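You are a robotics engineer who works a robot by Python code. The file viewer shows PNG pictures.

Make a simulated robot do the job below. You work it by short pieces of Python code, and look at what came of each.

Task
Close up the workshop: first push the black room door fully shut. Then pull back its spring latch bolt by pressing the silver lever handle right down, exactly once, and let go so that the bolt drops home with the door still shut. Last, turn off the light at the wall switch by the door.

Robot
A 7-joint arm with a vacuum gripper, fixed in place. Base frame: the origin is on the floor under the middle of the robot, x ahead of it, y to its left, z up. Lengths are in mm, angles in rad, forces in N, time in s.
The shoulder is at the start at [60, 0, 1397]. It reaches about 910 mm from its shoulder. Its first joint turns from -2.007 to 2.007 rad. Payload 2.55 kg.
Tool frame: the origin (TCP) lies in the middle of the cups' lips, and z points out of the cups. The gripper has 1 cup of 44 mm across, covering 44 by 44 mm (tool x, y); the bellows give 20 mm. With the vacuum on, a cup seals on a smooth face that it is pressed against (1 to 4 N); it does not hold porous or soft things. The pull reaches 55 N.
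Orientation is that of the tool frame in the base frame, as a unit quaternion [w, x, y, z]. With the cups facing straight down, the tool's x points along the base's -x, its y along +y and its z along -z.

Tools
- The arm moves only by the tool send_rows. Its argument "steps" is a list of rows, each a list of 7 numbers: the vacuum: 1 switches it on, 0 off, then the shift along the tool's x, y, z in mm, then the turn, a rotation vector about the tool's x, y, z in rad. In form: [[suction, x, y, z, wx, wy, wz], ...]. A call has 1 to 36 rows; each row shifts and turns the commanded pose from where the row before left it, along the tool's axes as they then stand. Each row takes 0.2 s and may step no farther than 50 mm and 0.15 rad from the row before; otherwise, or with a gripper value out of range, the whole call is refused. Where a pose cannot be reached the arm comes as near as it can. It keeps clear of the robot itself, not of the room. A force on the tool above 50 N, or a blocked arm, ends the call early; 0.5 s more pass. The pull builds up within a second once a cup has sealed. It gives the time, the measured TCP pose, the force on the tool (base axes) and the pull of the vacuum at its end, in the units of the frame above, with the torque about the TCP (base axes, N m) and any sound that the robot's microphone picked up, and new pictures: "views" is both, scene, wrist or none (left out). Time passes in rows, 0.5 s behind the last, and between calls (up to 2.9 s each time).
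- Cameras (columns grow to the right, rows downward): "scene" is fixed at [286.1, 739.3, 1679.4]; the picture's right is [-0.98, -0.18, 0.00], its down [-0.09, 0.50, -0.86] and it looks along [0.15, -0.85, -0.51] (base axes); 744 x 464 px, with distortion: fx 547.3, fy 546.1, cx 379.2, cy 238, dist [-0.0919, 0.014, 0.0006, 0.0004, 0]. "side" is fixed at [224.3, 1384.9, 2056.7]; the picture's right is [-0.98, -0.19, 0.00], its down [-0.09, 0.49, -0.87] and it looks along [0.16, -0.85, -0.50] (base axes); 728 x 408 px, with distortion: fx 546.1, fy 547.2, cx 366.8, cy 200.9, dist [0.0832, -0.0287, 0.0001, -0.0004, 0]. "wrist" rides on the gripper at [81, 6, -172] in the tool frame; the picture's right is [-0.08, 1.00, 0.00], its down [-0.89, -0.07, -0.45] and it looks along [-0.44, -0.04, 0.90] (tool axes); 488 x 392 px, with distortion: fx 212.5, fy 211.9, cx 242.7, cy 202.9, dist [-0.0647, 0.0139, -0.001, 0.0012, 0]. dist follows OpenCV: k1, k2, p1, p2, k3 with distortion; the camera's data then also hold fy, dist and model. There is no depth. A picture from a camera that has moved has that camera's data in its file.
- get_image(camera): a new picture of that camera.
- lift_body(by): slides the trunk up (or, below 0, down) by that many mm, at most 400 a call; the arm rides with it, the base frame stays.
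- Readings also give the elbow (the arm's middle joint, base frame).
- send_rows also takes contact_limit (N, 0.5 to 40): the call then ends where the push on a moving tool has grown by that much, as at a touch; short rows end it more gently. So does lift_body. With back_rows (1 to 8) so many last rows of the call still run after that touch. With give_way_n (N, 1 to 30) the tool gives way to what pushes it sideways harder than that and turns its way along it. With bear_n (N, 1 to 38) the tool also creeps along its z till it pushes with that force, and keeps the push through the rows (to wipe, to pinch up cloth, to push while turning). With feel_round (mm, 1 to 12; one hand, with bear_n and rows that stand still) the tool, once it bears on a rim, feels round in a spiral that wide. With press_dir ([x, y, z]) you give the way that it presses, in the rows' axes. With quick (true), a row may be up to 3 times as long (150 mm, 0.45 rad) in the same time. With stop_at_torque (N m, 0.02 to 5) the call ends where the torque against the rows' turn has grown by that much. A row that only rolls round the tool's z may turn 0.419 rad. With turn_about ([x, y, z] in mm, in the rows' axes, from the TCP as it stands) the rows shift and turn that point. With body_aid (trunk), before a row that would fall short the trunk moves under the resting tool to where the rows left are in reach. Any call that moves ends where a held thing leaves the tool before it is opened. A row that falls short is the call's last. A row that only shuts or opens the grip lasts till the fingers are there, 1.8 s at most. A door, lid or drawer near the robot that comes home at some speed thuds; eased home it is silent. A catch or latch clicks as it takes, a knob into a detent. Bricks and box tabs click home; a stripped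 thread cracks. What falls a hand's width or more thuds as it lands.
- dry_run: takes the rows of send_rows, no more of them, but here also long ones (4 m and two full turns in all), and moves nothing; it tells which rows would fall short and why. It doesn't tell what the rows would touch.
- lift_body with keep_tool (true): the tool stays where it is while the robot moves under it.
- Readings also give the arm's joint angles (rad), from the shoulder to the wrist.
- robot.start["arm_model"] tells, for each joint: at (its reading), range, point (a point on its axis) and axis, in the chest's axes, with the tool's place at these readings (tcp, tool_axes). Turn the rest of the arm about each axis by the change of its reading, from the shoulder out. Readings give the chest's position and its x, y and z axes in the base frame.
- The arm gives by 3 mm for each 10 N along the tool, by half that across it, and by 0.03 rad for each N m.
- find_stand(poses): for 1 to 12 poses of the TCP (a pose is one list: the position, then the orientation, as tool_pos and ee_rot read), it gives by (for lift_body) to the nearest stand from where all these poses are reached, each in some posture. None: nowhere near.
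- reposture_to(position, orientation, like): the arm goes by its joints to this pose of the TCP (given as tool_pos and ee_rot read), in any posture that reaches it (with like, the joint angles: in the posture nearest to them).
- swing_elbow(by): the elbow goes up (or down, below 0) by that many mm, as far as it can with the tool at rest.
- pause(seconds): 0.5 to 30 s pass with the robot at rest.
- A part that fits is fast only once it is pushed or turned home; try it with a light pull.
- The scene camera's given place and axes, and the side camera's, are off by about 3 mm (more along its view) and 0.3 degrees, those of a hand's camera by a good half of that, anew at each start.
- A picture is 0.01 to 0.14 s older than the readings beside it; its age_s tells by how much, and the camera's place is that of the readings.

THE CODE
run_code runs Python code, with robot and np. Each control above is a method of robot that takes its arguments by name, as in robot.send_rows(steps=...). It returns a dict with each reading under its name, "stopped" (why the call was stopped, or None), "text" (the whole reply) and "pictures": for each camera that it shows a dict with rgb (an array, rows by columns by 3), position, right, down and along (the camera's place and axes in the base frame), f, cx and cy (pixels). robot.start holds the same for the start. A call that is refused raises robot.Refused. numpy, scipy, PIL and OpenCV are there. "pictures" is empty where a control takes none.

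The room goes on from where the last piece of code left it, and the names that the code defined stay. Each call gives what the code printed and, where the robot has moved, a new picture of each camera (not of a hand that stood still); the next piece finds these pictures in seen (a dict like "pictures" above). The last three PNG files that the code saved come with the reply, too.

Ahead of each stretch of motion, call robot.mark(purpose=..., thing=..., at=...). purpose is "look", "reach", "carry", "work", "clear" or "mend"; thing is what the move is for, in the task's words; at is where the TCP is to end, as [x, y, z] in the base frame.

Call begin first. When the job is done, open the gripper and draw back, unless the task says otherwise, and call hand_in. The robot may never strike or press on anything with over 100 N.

Request:
begin()

```text
The code runs in /workdir/runs/start0.
t: 0.0
tool_pos: [204.4, -321.0, 1276.6]
ee_rot: [0.0, 0.0, 1.0, 0.0]
contact_force: [0.6, 0.2, 0.7]
ft_torque: [-0.01, 0.01, 0.0]
pull: 0.0
joint angles: [1.148, 0.138, -0.033, 2.086, 0.0, 0.949, -1.148]
elbow: [88.7, -67.9, 1706.7]
trunk travel left (down, up): [-949.0, 41.0]
chest position: [0.6, 0.7, 1397.1]
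chest axes: [[1.0, -0.0002, 0.0002], [0.0002, 1.0, -0.0001], [-0.0002, 0.0001, 1.0]]
at 0 s; pictures: scene, wrist, side
```

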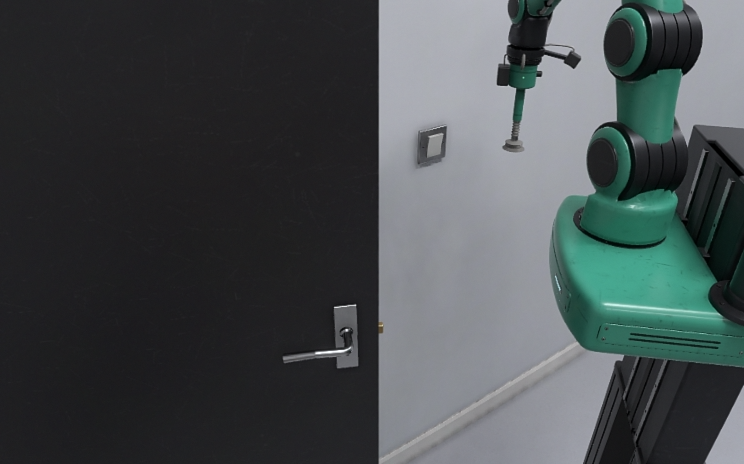

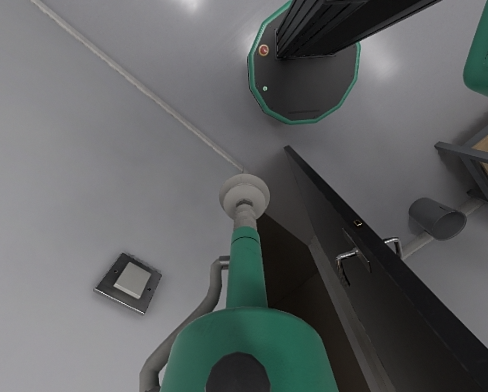

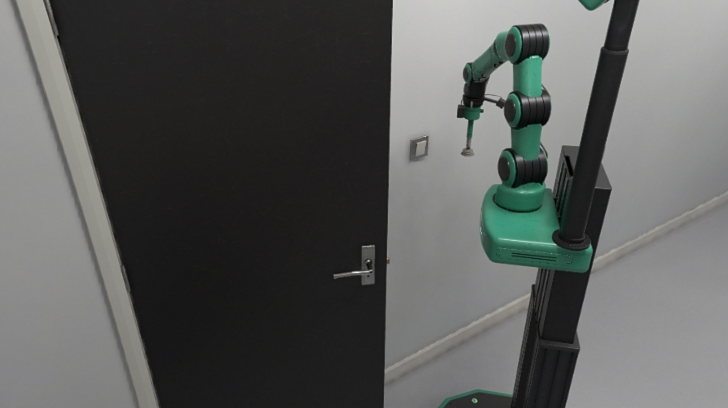

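```python
s=robot.start
print(s.keys())
for k,v in s.items():
    if k not in('pictures',): print(k,':',v)
for k,p in s['pictures'].items():
    print(k,{a:b for a,b in p.items() if a!='rgb'})
from PIL import Image
import cv2
for k,p in s['pictures'].items():
    im=Image.fromarray(p['rgb']); im.resize((im.width*2,im.height*2),Image.LANCZOS).save(f'{k}0.png')
print(dir(robot))
```

```text
dict_keys(['stopped', 'text', 't', 'tool_pos', 'ee_rot', 'contact_force', 'ft_torque', 'pull', 'joint angles', 'elbow', 'trunk travel left (down, up)', 'chest position', 'chest axes', 'pictures', 'arm_model'])
stopped : None
text : t: 0.0
tool_pos: [204.4, -321.0, 1276.6]
ee_rot: [0.0, 0.0, 1.0, 0.0]
contact_force: [0.6, 0.2, 0.7]
ft_torque: [-0.01, 0.01, 0.0]
pull: 0.0
joint angles: [1.148, 0.138, -0.033, 2.086, 0.0, 0.949, -1.148]
elbow: [88.7, -67.9, 1706.7]
trunk travel left (down, up): [-949.0, 41.0]
chest position: [0.6, 0.7, 1397.1]
chest axes: [[1.0, -0.0002, 0.0002], [0.0002, 1.0, -0.0001], [-0.0002, 0.0001, 1.0]]
t : 0.0
tool_pos : [204.4, -321.0, 1276.6]
ee_rot : [0.0, 0.0, 1.0, 0.0]
contact_force : [0.6, 0.2, 0.7]
ft_torque : [-0.01, 0.01, 0.0]
pull : 0.0
joint angles : [1.148, 0.138, -0.033, 2.086, 0.0, 0.949, -1.148]
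elbow : [88.7, -67.9, 1706.7]
trunk travel left (down, up) : [-949.0, 41.0]
chest position : [0.6, 0.7, 1397.1]
chest axes : [[1.0, -0.0002, 0.0002], [0.0002, 1.0, -0.0001], [-0.0002, 0.0001, 1.0]]
arm_model : {'at': [1.14912, 0.13875, -0.03334, 2.08602, 0.0, 0.95016, -1.14895], 'range': [[-1.95477, 1.95477], [-0.31416, 2.70526], [-0.45379, 1.65806], [0.03491, 2.56563], [-2.86234, 2.86234], [-2.00713, 0.95993], [-3.00197, 3.00197]], 'point': [[60.3, -0.1, -99.8], [60.3, -0.1, 0.2], [69.3, -19.9, 155.6], [90.6, -67.4, 307.8], [132.8, -161.5, 278.0], [204.4, -321.1, 152.9], [204.3, -321.1, 82.9]], 'axis': [[-0.0002, 0.0001, -1.0], [0.9124, 0.4093, -0.0002], [0.9124, 0.4093, -0.0002], [0.9124, 0.4093, -0.0002], [0.3328, -0.7422, -0.5818], [0.9124, 0.4093, -0.0002], [-0.0003, 0.0001, -1.0]], 'slides': [False, False, False, False, False, False, False], 'tcp': [204.3, -321.1, -120.1], 'tool_axes': [[-1.0, 0.0002, 0.0003], [0.0002, 1.0, 0.0001], [-0.0003, 0.0001, -1.0]]}
scene {'position': array([ 286.1,  739.3, 1679.4]), 'right': array([-0.9841, -0.1773,  0.    ]), 'down': array([-0.0903,  0.5013, -0.8605]), 'along': array([ 0.1526, -0.8469, -0.5094]), 'f': 547.3, 'cx': 379.2, 'cy': 238.0, 'fy': 546.1, 'dist': array([-0.0919,  0.014 ,  0.0006,  0.0004,  0.    ]), 'model': 'radial', 'age_s': 0.018}
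wrist {'position': array([ 122.3, -315. , 1448.5]), 'right': array([7.960e-02, 9.968e-01, 1.000e-04]), 'down': array([ 0.8919, -0.0711,  0.4466]), 'along': array([ 0.4452, -0.0355, -0.8947]), 'f': 212.5, 'cx': 242.7, 'cy': 202.9, 'fy': 211.9, 'dist': array([-0.0647,  0.0139, -0.001 ,  0.0012,  0.    ]), 'model': 'radial', 'age_s': 0.022}
side {'position': array([ 224.3, 1384.9, 2056.7]), 'right': array([-0.9821, -0.1884,  0.    ]), 'down': array([-0.0937,  0.4883, -0.8676]), 'along': array([ 0.1634, -0.8521, -0.4972]), 'f': 546.1, 'cx': 366.8, 'cy': 200.9, 'fy': 547.2, 'dist': array([ 0.0832, -0.0287,  0.0001, -0.0004,  0.    ]), 'model': 'radial', 'age_s': 0.027}
['Refused', '__class__', '__delattr__', '__dict__', '__dir__', '__doc__', '__eq__', '__firstlineno__', '__format__', '__ge__', '__getattr__', '__getattribute__', '__getstate__', '__gt__', '__hash__', '__init__', '__init_subclass__', '__le__', '__lt__', '__module__', '__ne__', '__new__', '__reduce__', '__reduce_ex__', '__repr__', '__setattr__', '__sizeof__', '__static_attributes__', '__str__', '__subclasshook__', '__weakref__', '_answer', '_n', 'start']
at 0 s; pictures: scene0.png, wrist0.png, side0.png
```

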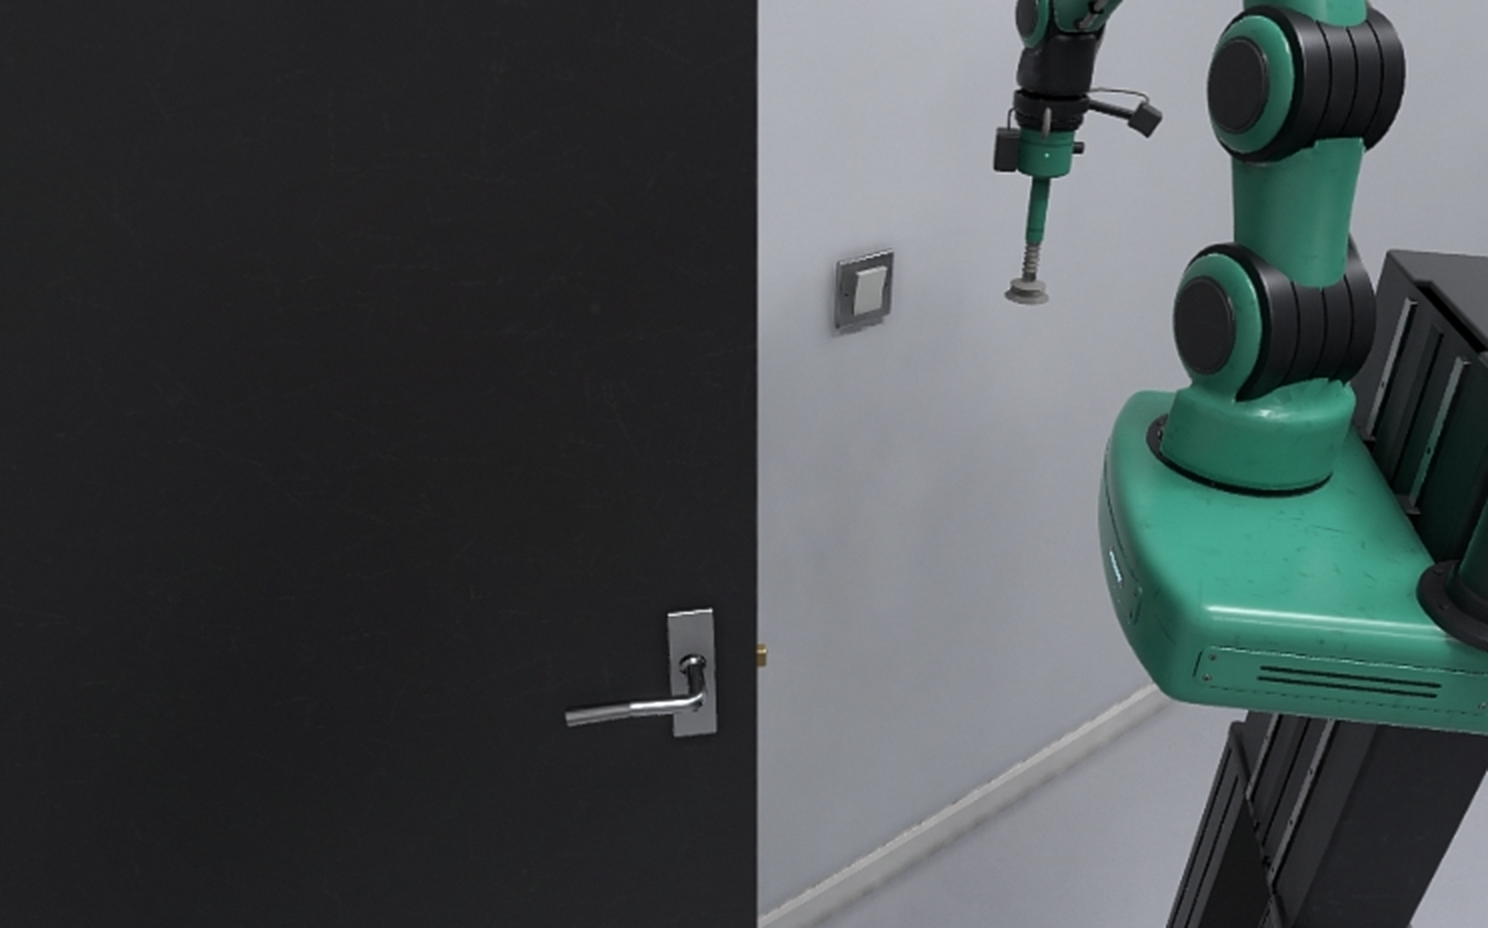

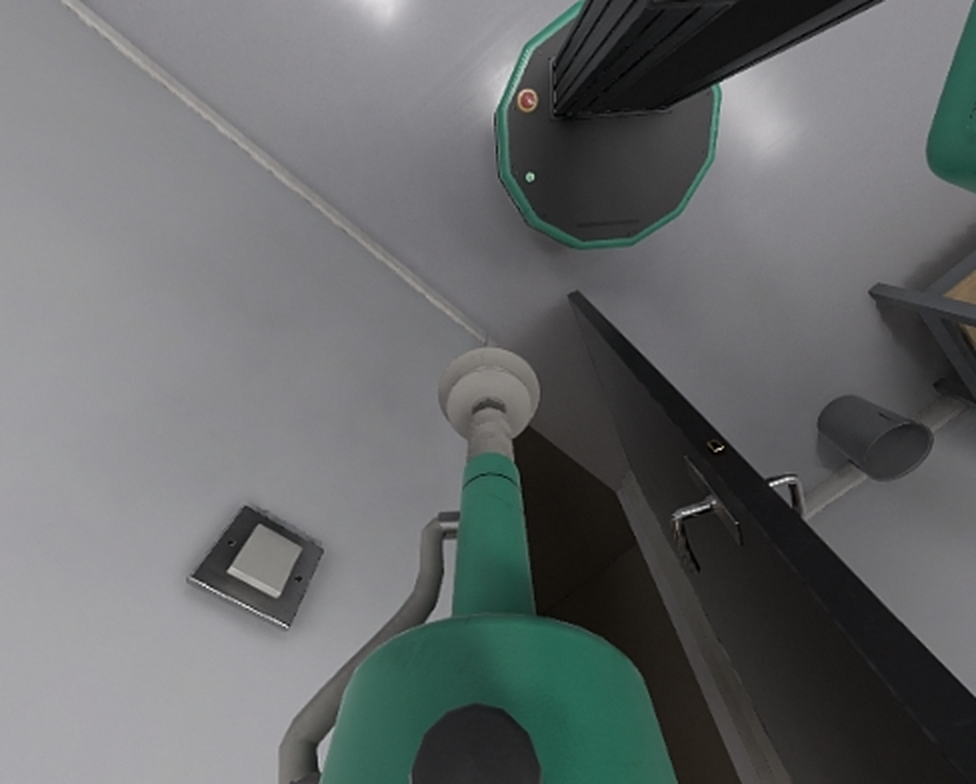

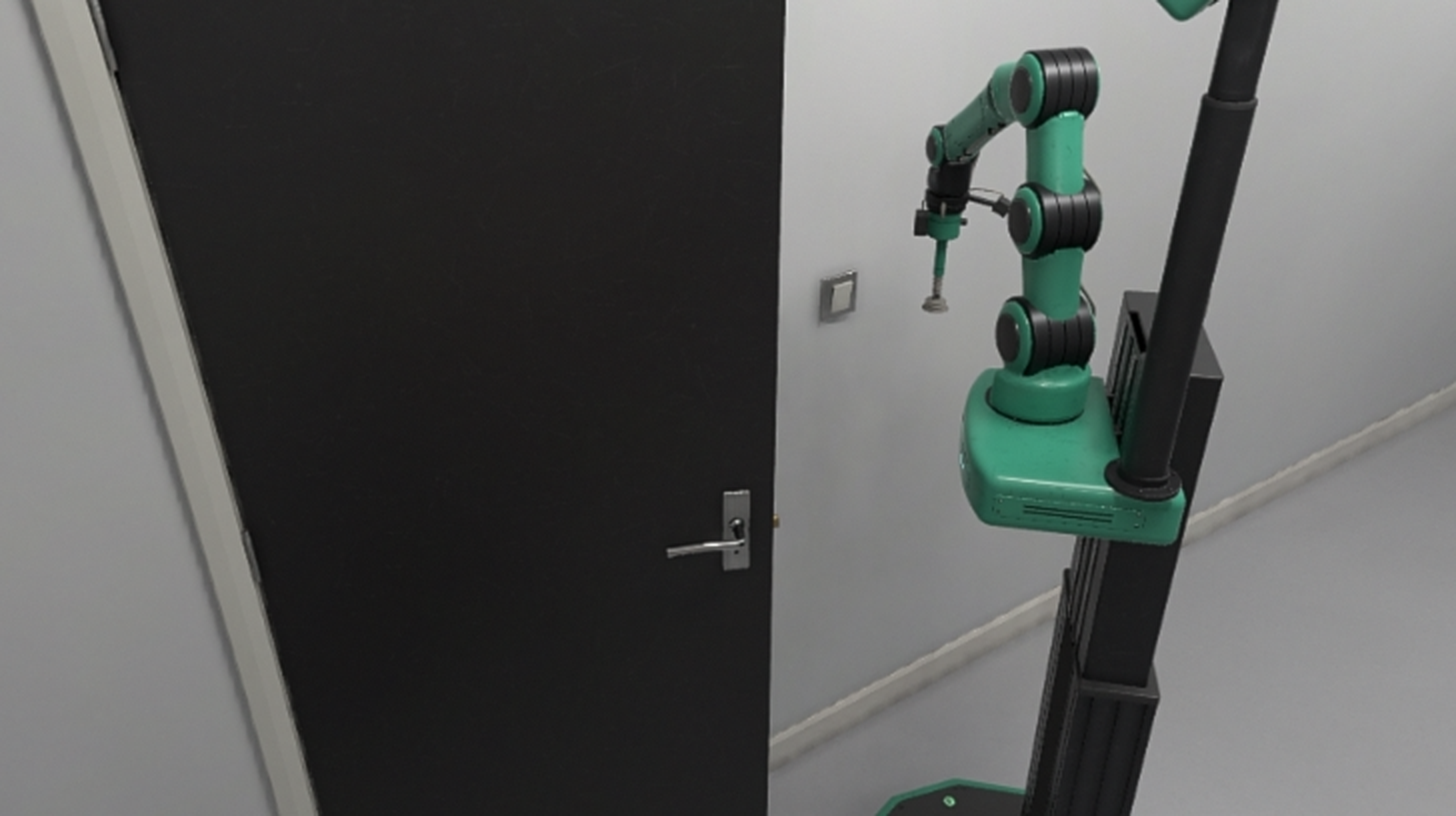

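```python
from scipy.spatial.transform import Rotation as Rot
from PIL import ImageDraw
np.set_printoptions(precision=3,suppress=True,linewidth=150)
P0=s['pictures']
def KD(p): return np.array([[p['f'],0,p['cx']],[0,p['fy'],p['cy']],[0,0,1.]]),np.array(p['dist'],float)
def ray(p,uv):
    K,D=KD(p)
    x=cv2.undistortPointsIter(np.array([[uv]],float),K,D,None,None,(3,100,1e-9))[0,0]
    d=x[0]*p['right']+x[1]*p['down']+p['along']
    return np.array(p['position'],float),d/np.linalg.norm(d)
def proj(p,X):
    K,D=KD(p); X=np.atleast_2d(np.array(X,float))-p['position']
    c=np.stack([X@p['right'],X@p['down'],X@p['along']],1)
    return cv2.projectPoints(c,np.zeros(3),np.zeros(3),K,D)[0][:,0]
def tri(*obs):
    A=np.zeros((3,3));b=np.zeros(3)
    for p,uv in obs:
        o,d=ray(p,uv);M=np.eye(3)-np.outer(d,d);A+=M;b+=M@o
    X=np.linalg.solve(A,b)
    return X,[ (proj(p,X)[0]-uv).round(1) for p,uv in obs]
def onplane(p,uv,n,c):
    o,d=ray(p,uv);n=np.array(n,float);return o+d*(c-o@n)/(d@n)
def crop(p,box,z,name=None,gamma=1.0,step=10):
    x0,y0,x1,y1=box
    a=p['rgb'][y0:y1,x0:x1].astype(float)/255
    im=Image.fromarray((a**gamma*255).astype(np.uint8)).resize(((x1-x0)*z,(y1-y0)*z),Image.BICUBIC)
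    d=ImageDraw.Draw(im)
    for x in range((x0//step+1)*step,x1,step):
        X=(x-x0+.5)*z; d.line([X,0,X,8],fill='yellow'); d.text((X+2,8),str(x),fill='yellow')
        for y in range((y0//step+1)*step,y1,step):
            Y=(y-y0+.5)*z; d.ellipse([X-1,Y-1,X+1,Y+1],fill='red')
    for y in range((y0//step+1)*step,y1,step):
        Y=(y-y0+.5)*z; d.line([0,Y,8,Y],fill='yellow'); d.text((10,Y-5),str(y),fill='yellow')
    if name: im.save(name)
    return im
crop(P0['scene'],(270,290,400,380),8,'a.png',0.7)
crop(P0['side'],(320,230,400,295),12,'b.png',0.7)
crop(P0['wrist'],(270,130,488,340),5,'c.png',0.6)
```

```text
at 0 s; pictures: a.png, b.png, c.png
```

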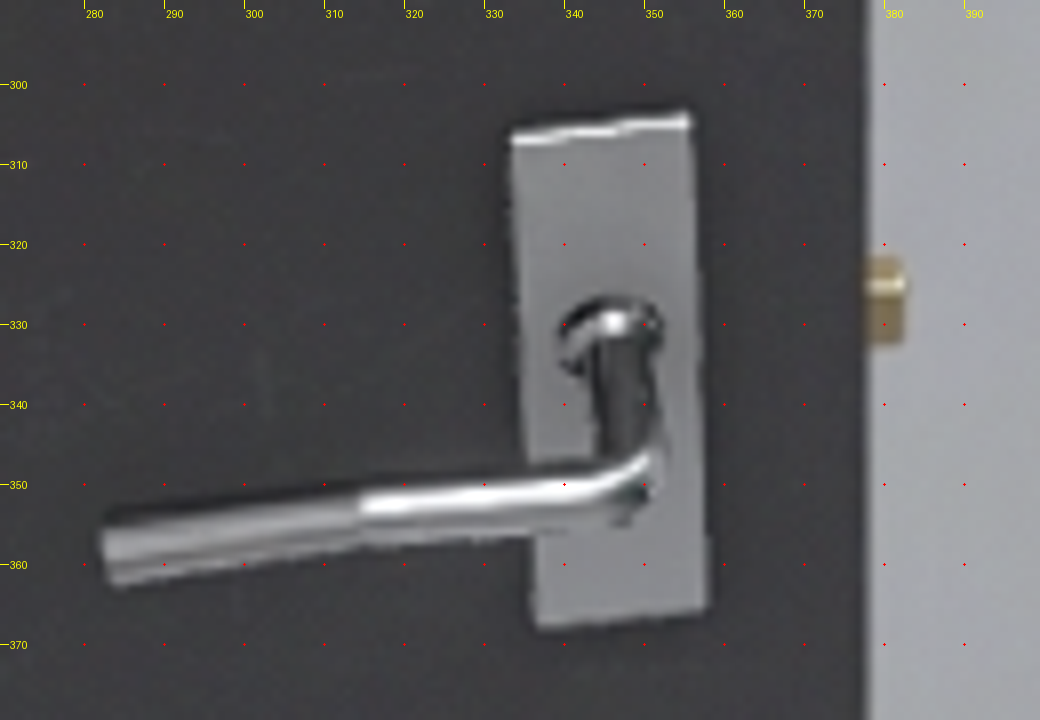

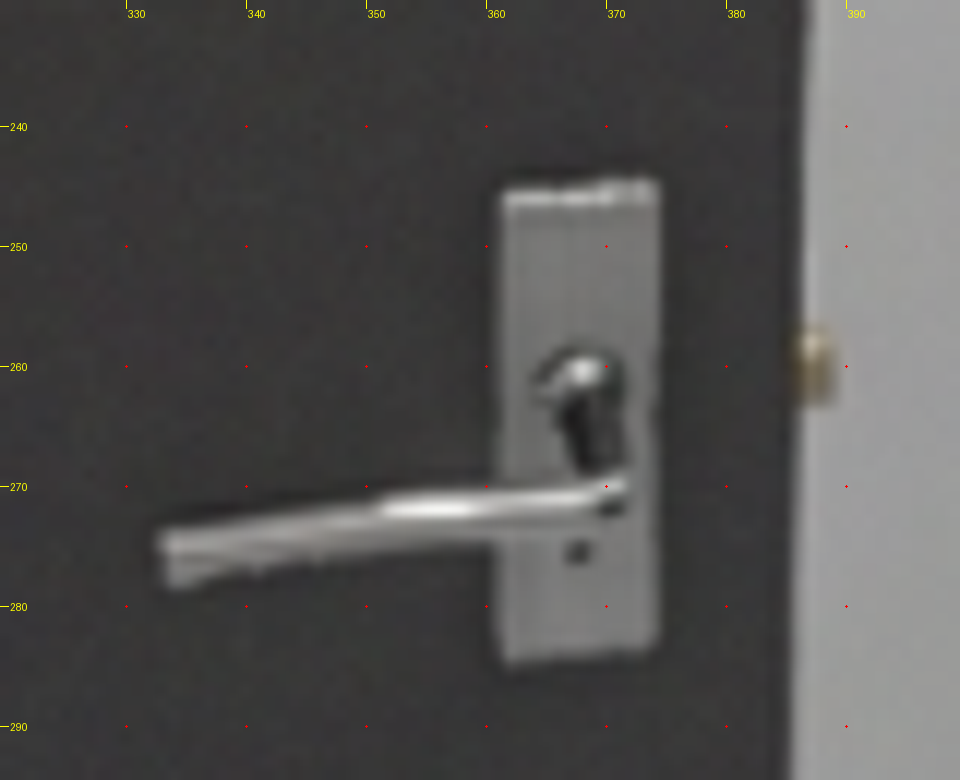

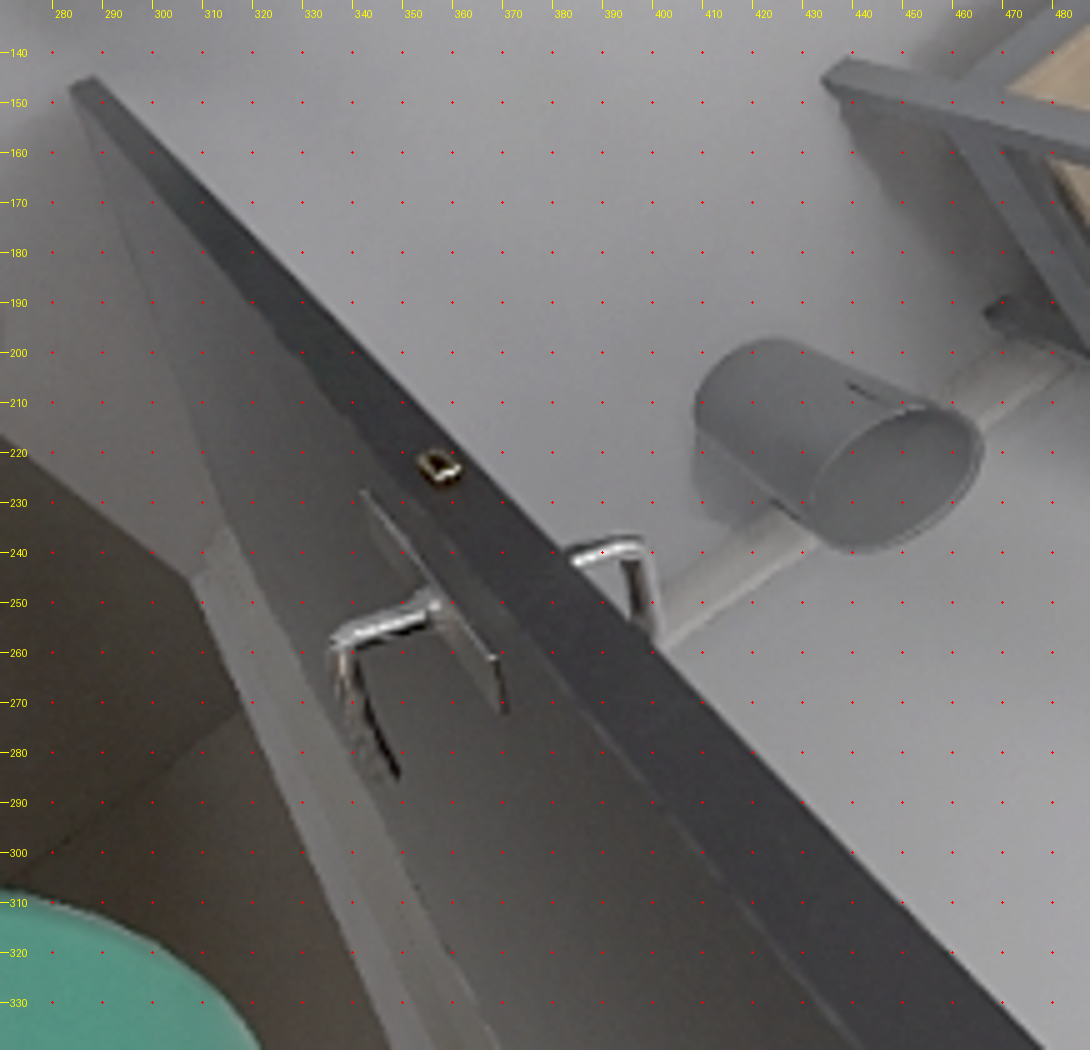

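```python
sc,si,wr=P0['scene'],P0['side'],P0['wrist']
print('bolt',tri((sc,(380.5,327)),(si,(387.3,260)),(wr,(357.5,223))))
print('elbow',tri((sc,(348,351)),(si,(369.7,271.5)),(wr,(396.5,239))))
print('tip',tri((sc,(282.7,358.3)),(si,(333,275.5))))
print('pivot',tri((sc,(345.7,332)),(si,(367.7,262))))
for a,b in [((333.4,307),(361.3,246)),((355.7,304.6),(374.3,245.2)),((336.4,368.2),(361.2,285)),((358.2,365.5),(374.2,283.6))]:
    print(tri((sc,a),(si,b)))
for uv in [(283.5,147.5),(288.5,144.5),(315,233),(307,245),(270,217),(243,171),(33,0),(400,258),(470,205)]:
    print(uv,onplane(wr,uv,[0,0,1],0))
crop(P0['scene'],(405,115,460,175),14,'a.png',1,5)
crop(P0['side'],(400,128,440,168),20,'b.png',1,5)
crop(P0['wrist'],(85,245,170,322),11,'c.png',1,5)
```

```text
bolt (array([ 427.164,  -51.518, 1004.748]), [array([-0.6,  1.2]), array([1.4, 0.1]), array([-0.3,  1.7])])
elbow (array([ 468.141,   46.054, 1025.688]), [array([-1.1,  0.9]), array([ 1.2, -0.1]), array([-0.2,  0.9])])
tip (array([588.381,  48.436, 993.404]), [array([-0.4, -0.5]), array([0.3, 0.3])])
pivot (array([494.94 , -48.788, 988.556]), [array([-0.6, -0.5]), array([0.4, 0.3])])
(array([ 513.55 ,  -37.33 , 1056.421]), [array([-0.8, -0.9]), array([0.5, 0.5])])
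(array([ 473.891,  -50.745, 1056.454]), [array([-0.6, -0.5]), array([0.4, 0.3])])
(array([515.656, -41.53 , 896.252]), [array([-0.6, -0.4]), array([0.4, 0.2])])
(array([473.468, -54.077, 898.912]), [array([-0.7, -0.3]), array([0.4, 0.2])])
(283.5, 147.5) [445.944 -63.748   0.   ]
(288.5, 144.5) [428.197 -30.054   0.   ]
(315, 233) [1169.202  201.293    0.   ]
(307, 245) [1288.469  142.226    0.   ]
(270, 217) [ 984.563 -167.714   -0.   ]
(243, 171) [ 590.436 -350.24     0.   ]
(33, 0) [ -477.609 -1413.925    -0.   ]
(400, 258) [1520.874 1012.714    0.   ]
(470, 205) [1011.646 1465.757    0.   ]
at 0 s; pictures: a.png, b.png, c.png
```

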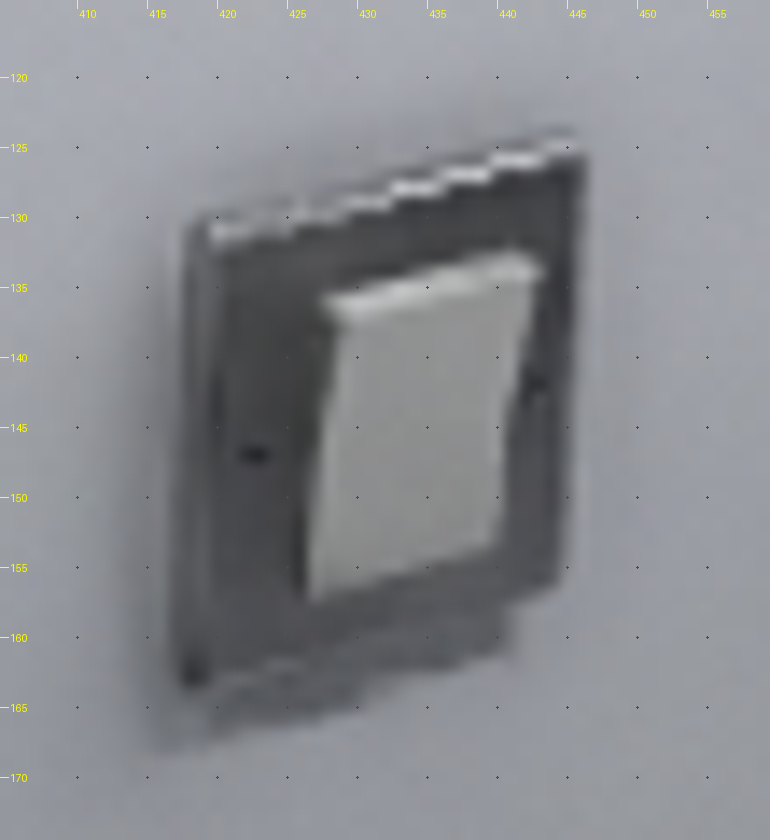

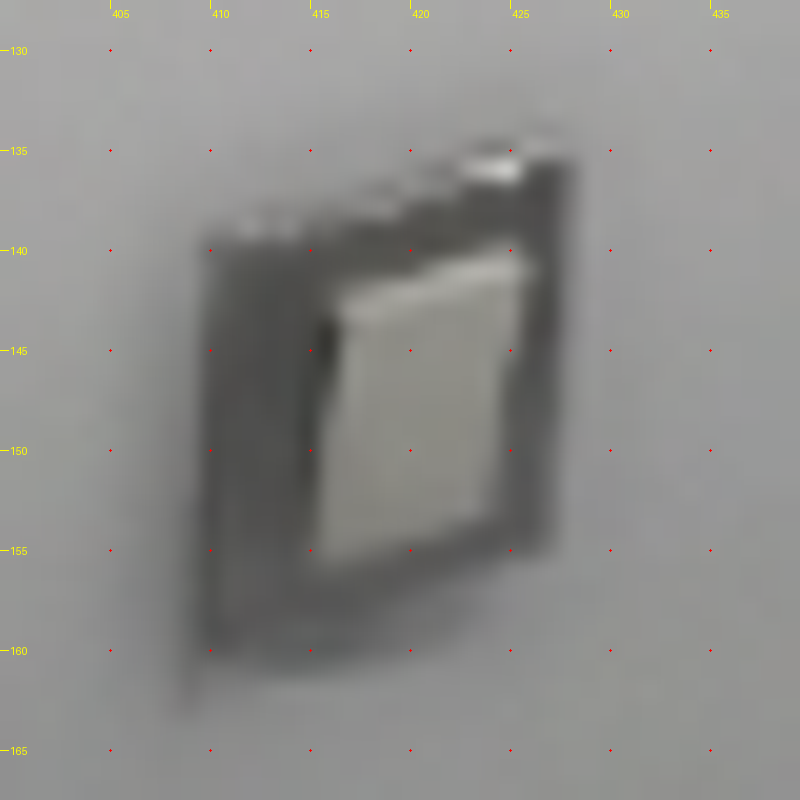

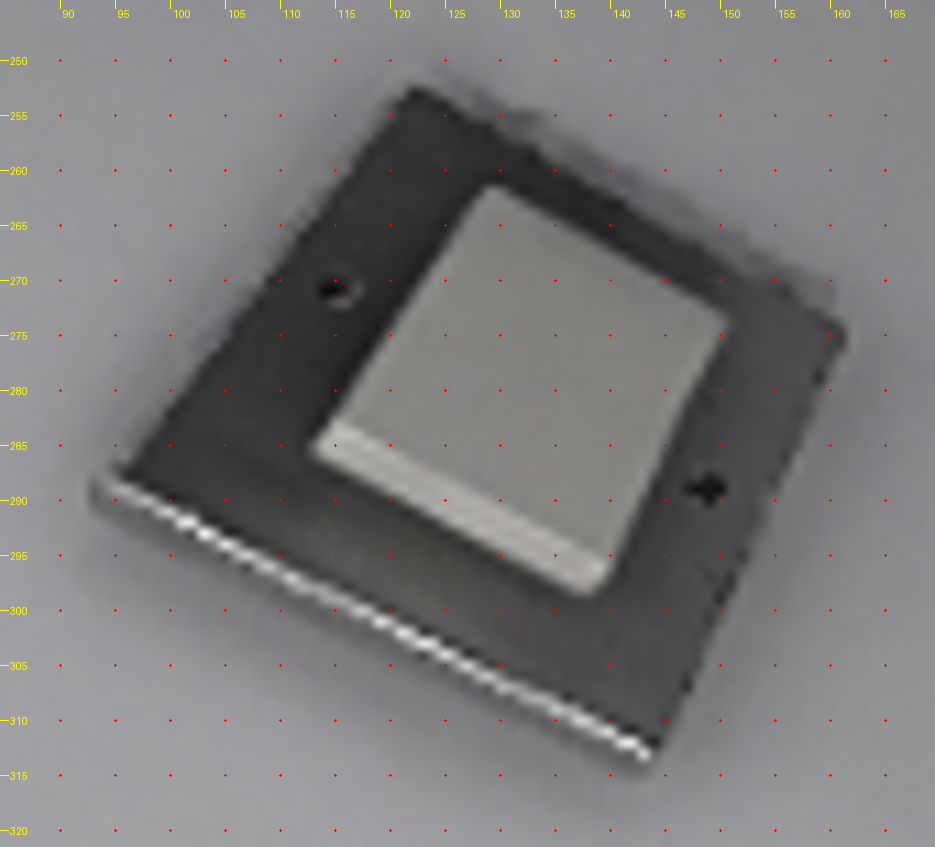

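```python
pts={'screwL':[(sc,(422.6,147)),(wr,(148.8,289))],'screwR':[(sc,(442.5,142)),(wr,(115.2,271))],
'rTL':[(sc,(429,137.6)),(si,(416.7,143.8)),(wr,(139.7,295.8))],
'rTR':[(sc,(443,134.2)),(si,(425.8,141.5)),(wr,(114.7,282.2))],
'rBL':[(sc,(426.5,157.3)),(si,(415.3,156)),(wr,(150.8,273.5))],
'rBR':[(sc,(440,153.3)),(si,(424,153.5)),(wr,(129,261))],
'pTL':[(sc,(419.8,131.7)),(wr,(144,313))],'pTR':[(sc,(446.3,125.3)),(wr,(95,288))],
'pBL':[(sc,(419,163.5)),(wr,(161.5,274.7))],'pBR':[(sc,(444.3,156.3)),(wr,(122,252))]}
SW={}
for k,o in pts.items():
    X,e=tri(*o);SW[k]=X;print(k,X,e)
print('tcp proj',proj(sc,s['tool_pos']),proj(si,s['tool_pos']),proj(wr,s['tool_pos']))
crop(P0['side'],(0,0,200,408),3,'a.png',0.7,20)
crop(P0['wrist'],(0,0,300,260),4,'b.png',1,20)
crop(P0['scene'],(480,0,600,170),7,'c.png',1,10)
```

```text
screwL [ 402.106 -500.013 1197.779] [array([0.5, 0.9]), array([-0.5,  1.4])]
screwR [ 357.771 -544.603 1197.483] [array([0.4, 0.7]), array([-0.5,  1.3])]
rTL [ 391.757 -503.207 1221.404] [array([-1.1,  0.8]), array([1.1, 0.2]), array([-0.8,  2. ])]
rTR [ 360.598 -534.259 1220.561] [array([-1.,  1.]), array([1.1, 0.1]), array([-0.8,  2. ])]
rBL [ 395.121 -505.648 1169.533] [array([-0.8,  0.8]), array([1. , 0.3]), array([-0.7,  2. ])]
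rBR [ 364.762 -537.534 1168.726] [array([-0.8,  1.2]), array([1.1, 0.1]), array([-0.8,  2.3])]
pTL [ 410.08  -494.4   1238.233] [array([0.3, 0.8]), array([-0.5,  1.3])]
pTR [ 351.482 -551.784 1238.404] [array([0.4, 0.8]), array([-0.7,  1.4])]
pBL [ 408.568 -492.438 1157.876] [array([0.5, 0.7]), array([-0.4,  1.1])]
pBR [ 351.131 -551.245 1157.219] [array([0.6, 0.8]), array([-0.5,  1.4])]
tcp proj [[512.834 149.836]] [[468.404 154.818]] [[243.299 199.432]]
at 0 s; pictures: a.png, b.png, c.png
```

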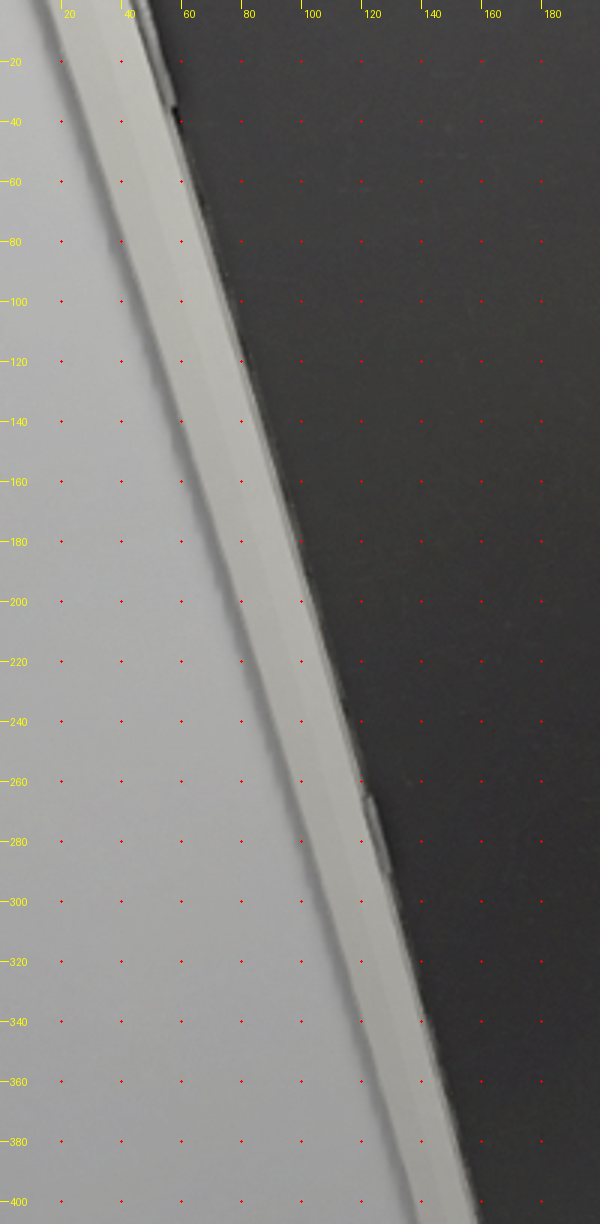

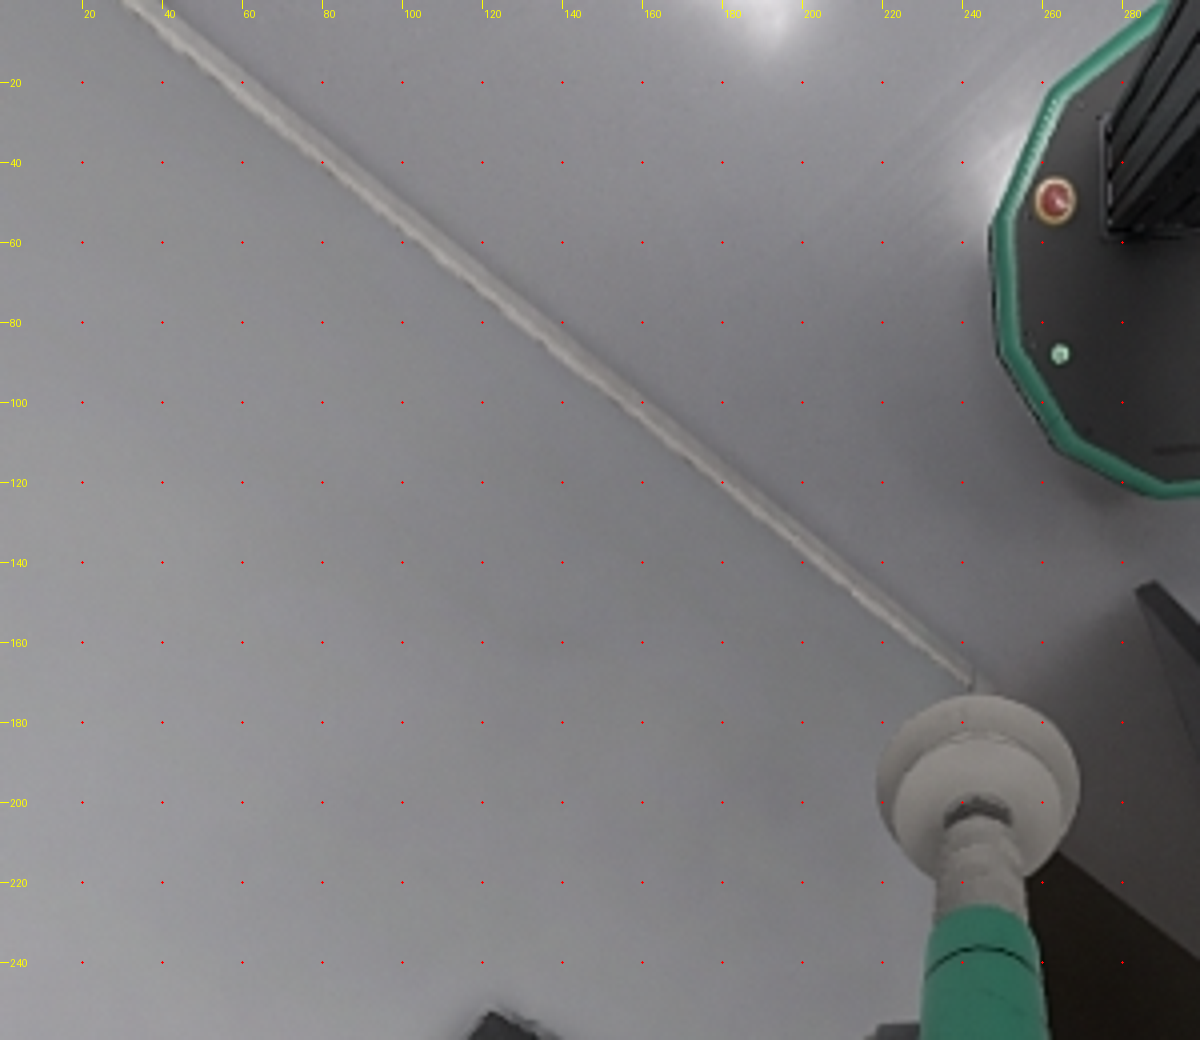

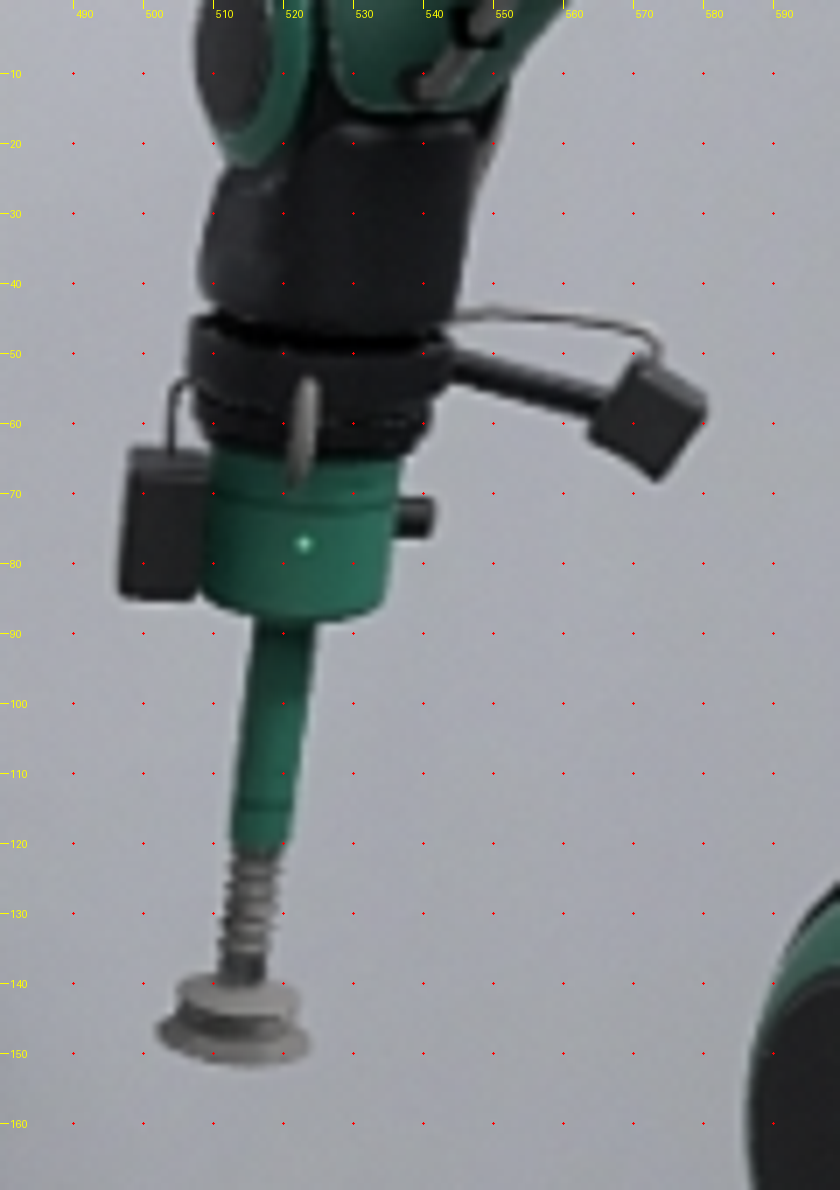

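```python
def edge_pts(p,a,b,n=20,w=4,sign=None):
    g=cv2.GaussianBlur(p['rgb'].astype(np.float32).mean(2),(0,0),0.7)
    from scipy.ndimage import map_coordinates
    a=np.array(a,float);b=np.array(b,float);d=(b-a)/np.linalg.norm(b-a);m=np.array([-d[1],d[0]])
    out=[];ss=np.arange(-w,w+.01,.1)
    for t in np.linspace(0,1,n):
        q=a+t*(b-a)+ss[:,None]*m
        v=map_coordinates(g,[q[:,1],q[:,0]],order=3,mode='nearest');gr=np.gradient(v)
        i=np.argmax(abs(gr) if sign is None else sign*gr);out.append(q[i])
    return np.array(out)
def azim(p,uvs):
    return np.array([np.degrees(np.arctan2(*ray(p,uv)[1][[1,0]])) for uv in uvs])
e1=edge_pts(sc,(378,10),(378,455),10);print(azim(sc,e1))
e2=edge_pts(wr,(295,151),(470,331),10);print(azim(wr,e2))
e3=edge_pts(si,(392,10),(384,400),10);print(azim(si,e3))
def isect(o1,a1,o2,a2):
    d1=np.array([np.cos(np.radians(a1)),np.sin(np.radians(a1))]);d2=np.array([np.cos(np.radians(a2)),np.sin(np.radians(a2))])
    t=np.linalg.solve(np.c_[d1,-d2],np.array(o2[:2])-np.array(o1[:2]));return np.array(o1[:2])+t[0]*d1
E=isect(sc['position'],np.median(azim(sc,e1)),wr['position'],np.median(azim(wr,e2)));print('edge',E)
print('hinge az',azim(si,[(122.5,265),(129,290),(56.5,35),(48,5)]))
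# skirting, floor side
for p,a,b in [(wr,(40,1),(241,166)),(sc,(412,461),(583,353)),(si,(388,384),(528,309)),(si,(595,272),(725,205))]:
    e=edge_pts(p,a,b,12,2);X=np.array([onplane(p,uv,[0,0,1],0) for uv in e])
    k=np.polyfit(X[:,0],X[:,1],1);ang=np.arctan(k[0]);print('wall',np.degrees(ang),k[1]*np.cos(ang),X[0],X[-1])
e=edge_pts(wr,(287,157),(313,228),12,2);X=np.array([onplane(wr,uv,[0,0,1],8) for uv in e]);k=np.polyfit(X[:,0],X[:,1],1);print('door',np.degrees(np.arctan(k[0])))
for a in (19,20,21):
    H=isect(E,a,si['position'],azim(si,[(122.5,265),(129,290),(56.5,35),(48,5)]).mean());print(a,H,np.linalg.norm(H-E),H@[-.7071,.7071])
AM=s['arm_model'];q0=np.array(AM['at']);AX=np.array(AM['axis']);AX/=np.linalg.norm(AX,axis=1)[:,None];PT=np.array(AM['point']);RG=np.array(AM['range'])
def fk(q,chest=np.array([0,0,1397.])):
    R=np.eye(3);t=np.zeros(3);js=[]
    for i in range(7):
        js.append(R@PT[i]+t+chest)
        Ri=Rot.from_rotvec(AX[i]*(q[i]-q0[i])).as_matrix()
        t=t+R@(PT[i]-Ri@PT[i]);R=R@Ri
    return R@np.array(AM['tcp'])+t+chest,R@np.array(AM['tool_axes']).T,np.array(js)
print(fk(q0))
print('chest',tri((sc,(601,305)),(si,(495,241))),tri((sc,(556,285)),(si,(482,228))))
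```

```text
[-79.703 -79.701 -79.699 -79.684 -79.68  -79.674 -79.653 -79.644 -79.632 -79.617]
[42.955 43.158 43.25  43.324 43.384 43.431 43.459 43.485 43.533 43.562]
[-81.684 -81.677 -81.646 -81.679 -81.701 -81.672 -81.665 -81.654 -81.669 -81.652]
edge [425.842 -27.878]
hinge az [-50.639 -50.619 -50.573 -50.6  ]
wall 44.188697383813825 -654.6635973757498 [ -471.43  -1375.625     0.   ] [ 561.669 -369.713    0.   ]
wall 45.06400111359179 -651.3793416214173 [ 394.614 -522.466    0.   ] [ -293.918 -1211.614     0.   ]
wall 45.091309018088516 -642.0030948763662 [ 470.095 -439.67     0.   ] [ -211.421 -1126.518     0.   ]
wall 44.62678017181736 -657.4641108858494 [ -631.908 -1548.697     0.   ] [-1669.49  -2568.308     0.   ]
door 20.029163499979386
19 [1173.149  229.44 ] 790.3666986878737 -667.2961815102448
20 [1163.868  240.741] 785.3908154078576 -652.7428661856254
21 [1154.701  251.905] 780.7135182105692 -638.3672984553882
(array([ 204.3, -321.1, 1276.9]), array([[-1.,  0., -0.],
       [ 0.,  1.,  0.],
       [ 0.,  0., -1.]]), array([[  60.3,   -0.1, 1297.2],
       [  60.3,   -0.1, 1397.2],
       [  69.3,  -19.9, 1552.6],
       [  90.6,  -67.4, 1704.8],
       [ 132.8, -161.5, 1675. ],
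       [ 204.4, -321.1, 1549.9],
       [ 204.3, -321.1, 1479.9]]))
chest (array([ 124.286,  212.584, 1296.833]), [array([-1. ,  2.6]), array([ 0.5, -1.2])]) (array([ 155.339,  105.298, 1254.88 ]), [array([ 1.4, -3.3]), array([-0.7,  1.6])])
at 0 s; pictures: none, as the robot has not moved
```

```python
from scipy.optimize import least_squares
from scipy.interpolate import CubicSpline,PchipInterpolator
H=np.array([1158.,246.,0]);W=781.;Z=np.array([0,0,1.])
def tn(a):
    a=np.radians(a);return np.array([np.cos(a),np.sin(a),0]),np.array([-np.sin(a),np.cos(a),0])
def frame(z,xh):
    z=np.array(z,float);z/=np.linalg.norm(z);x=np.array(xh,float);x=x-z*(x@z);x/=np.linalg.norm(x);return np.c_[x,np.cross(z,x),z]
def quat(R):
    q=Rot.from_matrix(R).as_quat();return [float(q[3]),*map(float,q[:3])]
def pose(r):
    q=r['ee_rot'];return np.array(r['tool_pos'],float),Rot.from_quat([*q[1:],q[0]]).as_matrix()
def ik(p,R,qi,chest=np.array([0,0,1397.])):
    def f(q):
        a,B,_=fk(q,chest);return np.r_[a-p,300*Rot.from_matrix(B@R.T).as_rotvec(),0.5*(q[2]-qi[2])]
    r=least_squares(f,np.clip(qi,RG[:,0]+1e-3,RG[:,1]-1e-3),bounds=(RG[:,0],RG[:,1]));return r.x,np.linalg.norm(r.fun[:6])
def rows_from(p,R,poses,suc=0):
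    out=[]
    for p2,R2 in poses:
        out.append([suc,*map(float,R.T@(p2-p)),*map(float,Rot.from_matrix(R.T@R2).as_rotvec())]);p,R=p2,R2
    return out
def mx(rows):
    a=np.array(rows);return len(a),np.linalg.norm(a[:,1:4],axis=1).max().round(1),np.linalg.norm(a[:,4:],axis=1).max().round(3)
RP=685.;ZP=1230.
def doorpose(a,off=0,z=ZP,r=RP):
    t,n=tn(a);return H-r*t+off*n+z*Z,frame(-n,Z)
for sg in(1,-1):
  for a,off in [(20.5,50),(20.5,0),(33,0),(45,0)]:
    p,R=doorpose(a,off);print(sg,a,p,*ik(p,R,np.array([-.7,.8,0,1.4,sg*1.5,-1.7,-sg*1.2])))
p0,R0=pose(s)
d=robot.dry_run(steps=rows_from(p0,R0,[doorpose(20.5,50)]));print(d)
```

```text
1 20.5 [ 498.869   52.942 1230.   ] [-0.766  1.217 -0.224  2.065  1.81  -1.639 -3.002] 105.30172997752786
1 20.5 [ 516.38     6.108 1230.   ] [-0.649  1.206 -0.224  2.102  1.704 -1.626 -3.002] 96.09396991388428
1 33 [ 583.511 -127.078 1230.   ] [-0.24   1.17  -0.224  2.194  1.14  -1.607 -3.002] 65.09899800313987
1 45 [ 673.632 -238.368 1230.   ] [ 0.174  1.182 -0.224  2.024  0.524 -1.46  -3.002] 78.77540465508551
-1 20.5 [ 498.869   52.942 1230.   ] [-0.733  1.116  0.     1.597  1.915 -1.724  2.74 ] 3.569702324503624e-12
-1 20.5 [ 516.38     6.108 1230.   ] [-0.628  1.091  0.     1.67   1.823 -1.67   2.773] 4.079699364762346e-12
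-1 33 [ 583.511 -127.078 1230.   ] [-0.266  1.018  0.     1.909  1.267 -1.506  2.937] 1.0413619349542388e-13
-1 45 [ 673.632 -238.368 1230.   ] [ 0.107  1.058  0.     1.769  0.703 -1.328  2.94 ] 5.70914069982812e-12
{'stopped': None, 'text': 'would fall short: row 1 (row 1: joint 6 at its end (1 is at the shoulder); short by 316.0 mm and 1.536 rad; another posture of the arm reaches the last pose; with body_aid the robot looks for a place from which the rows are in reach)', 'would fall short': 'row 1 (row 1: joint 6 at its end (1 is at the shoulder); short by 316.0 mm and 1.536 rad; another posture of the arm reaches the last pose; with body_aid the robot looks for a place from which the rows are in reach)', 'pictures': {}}
at 0 s; pictures: scene, wrist, side
```

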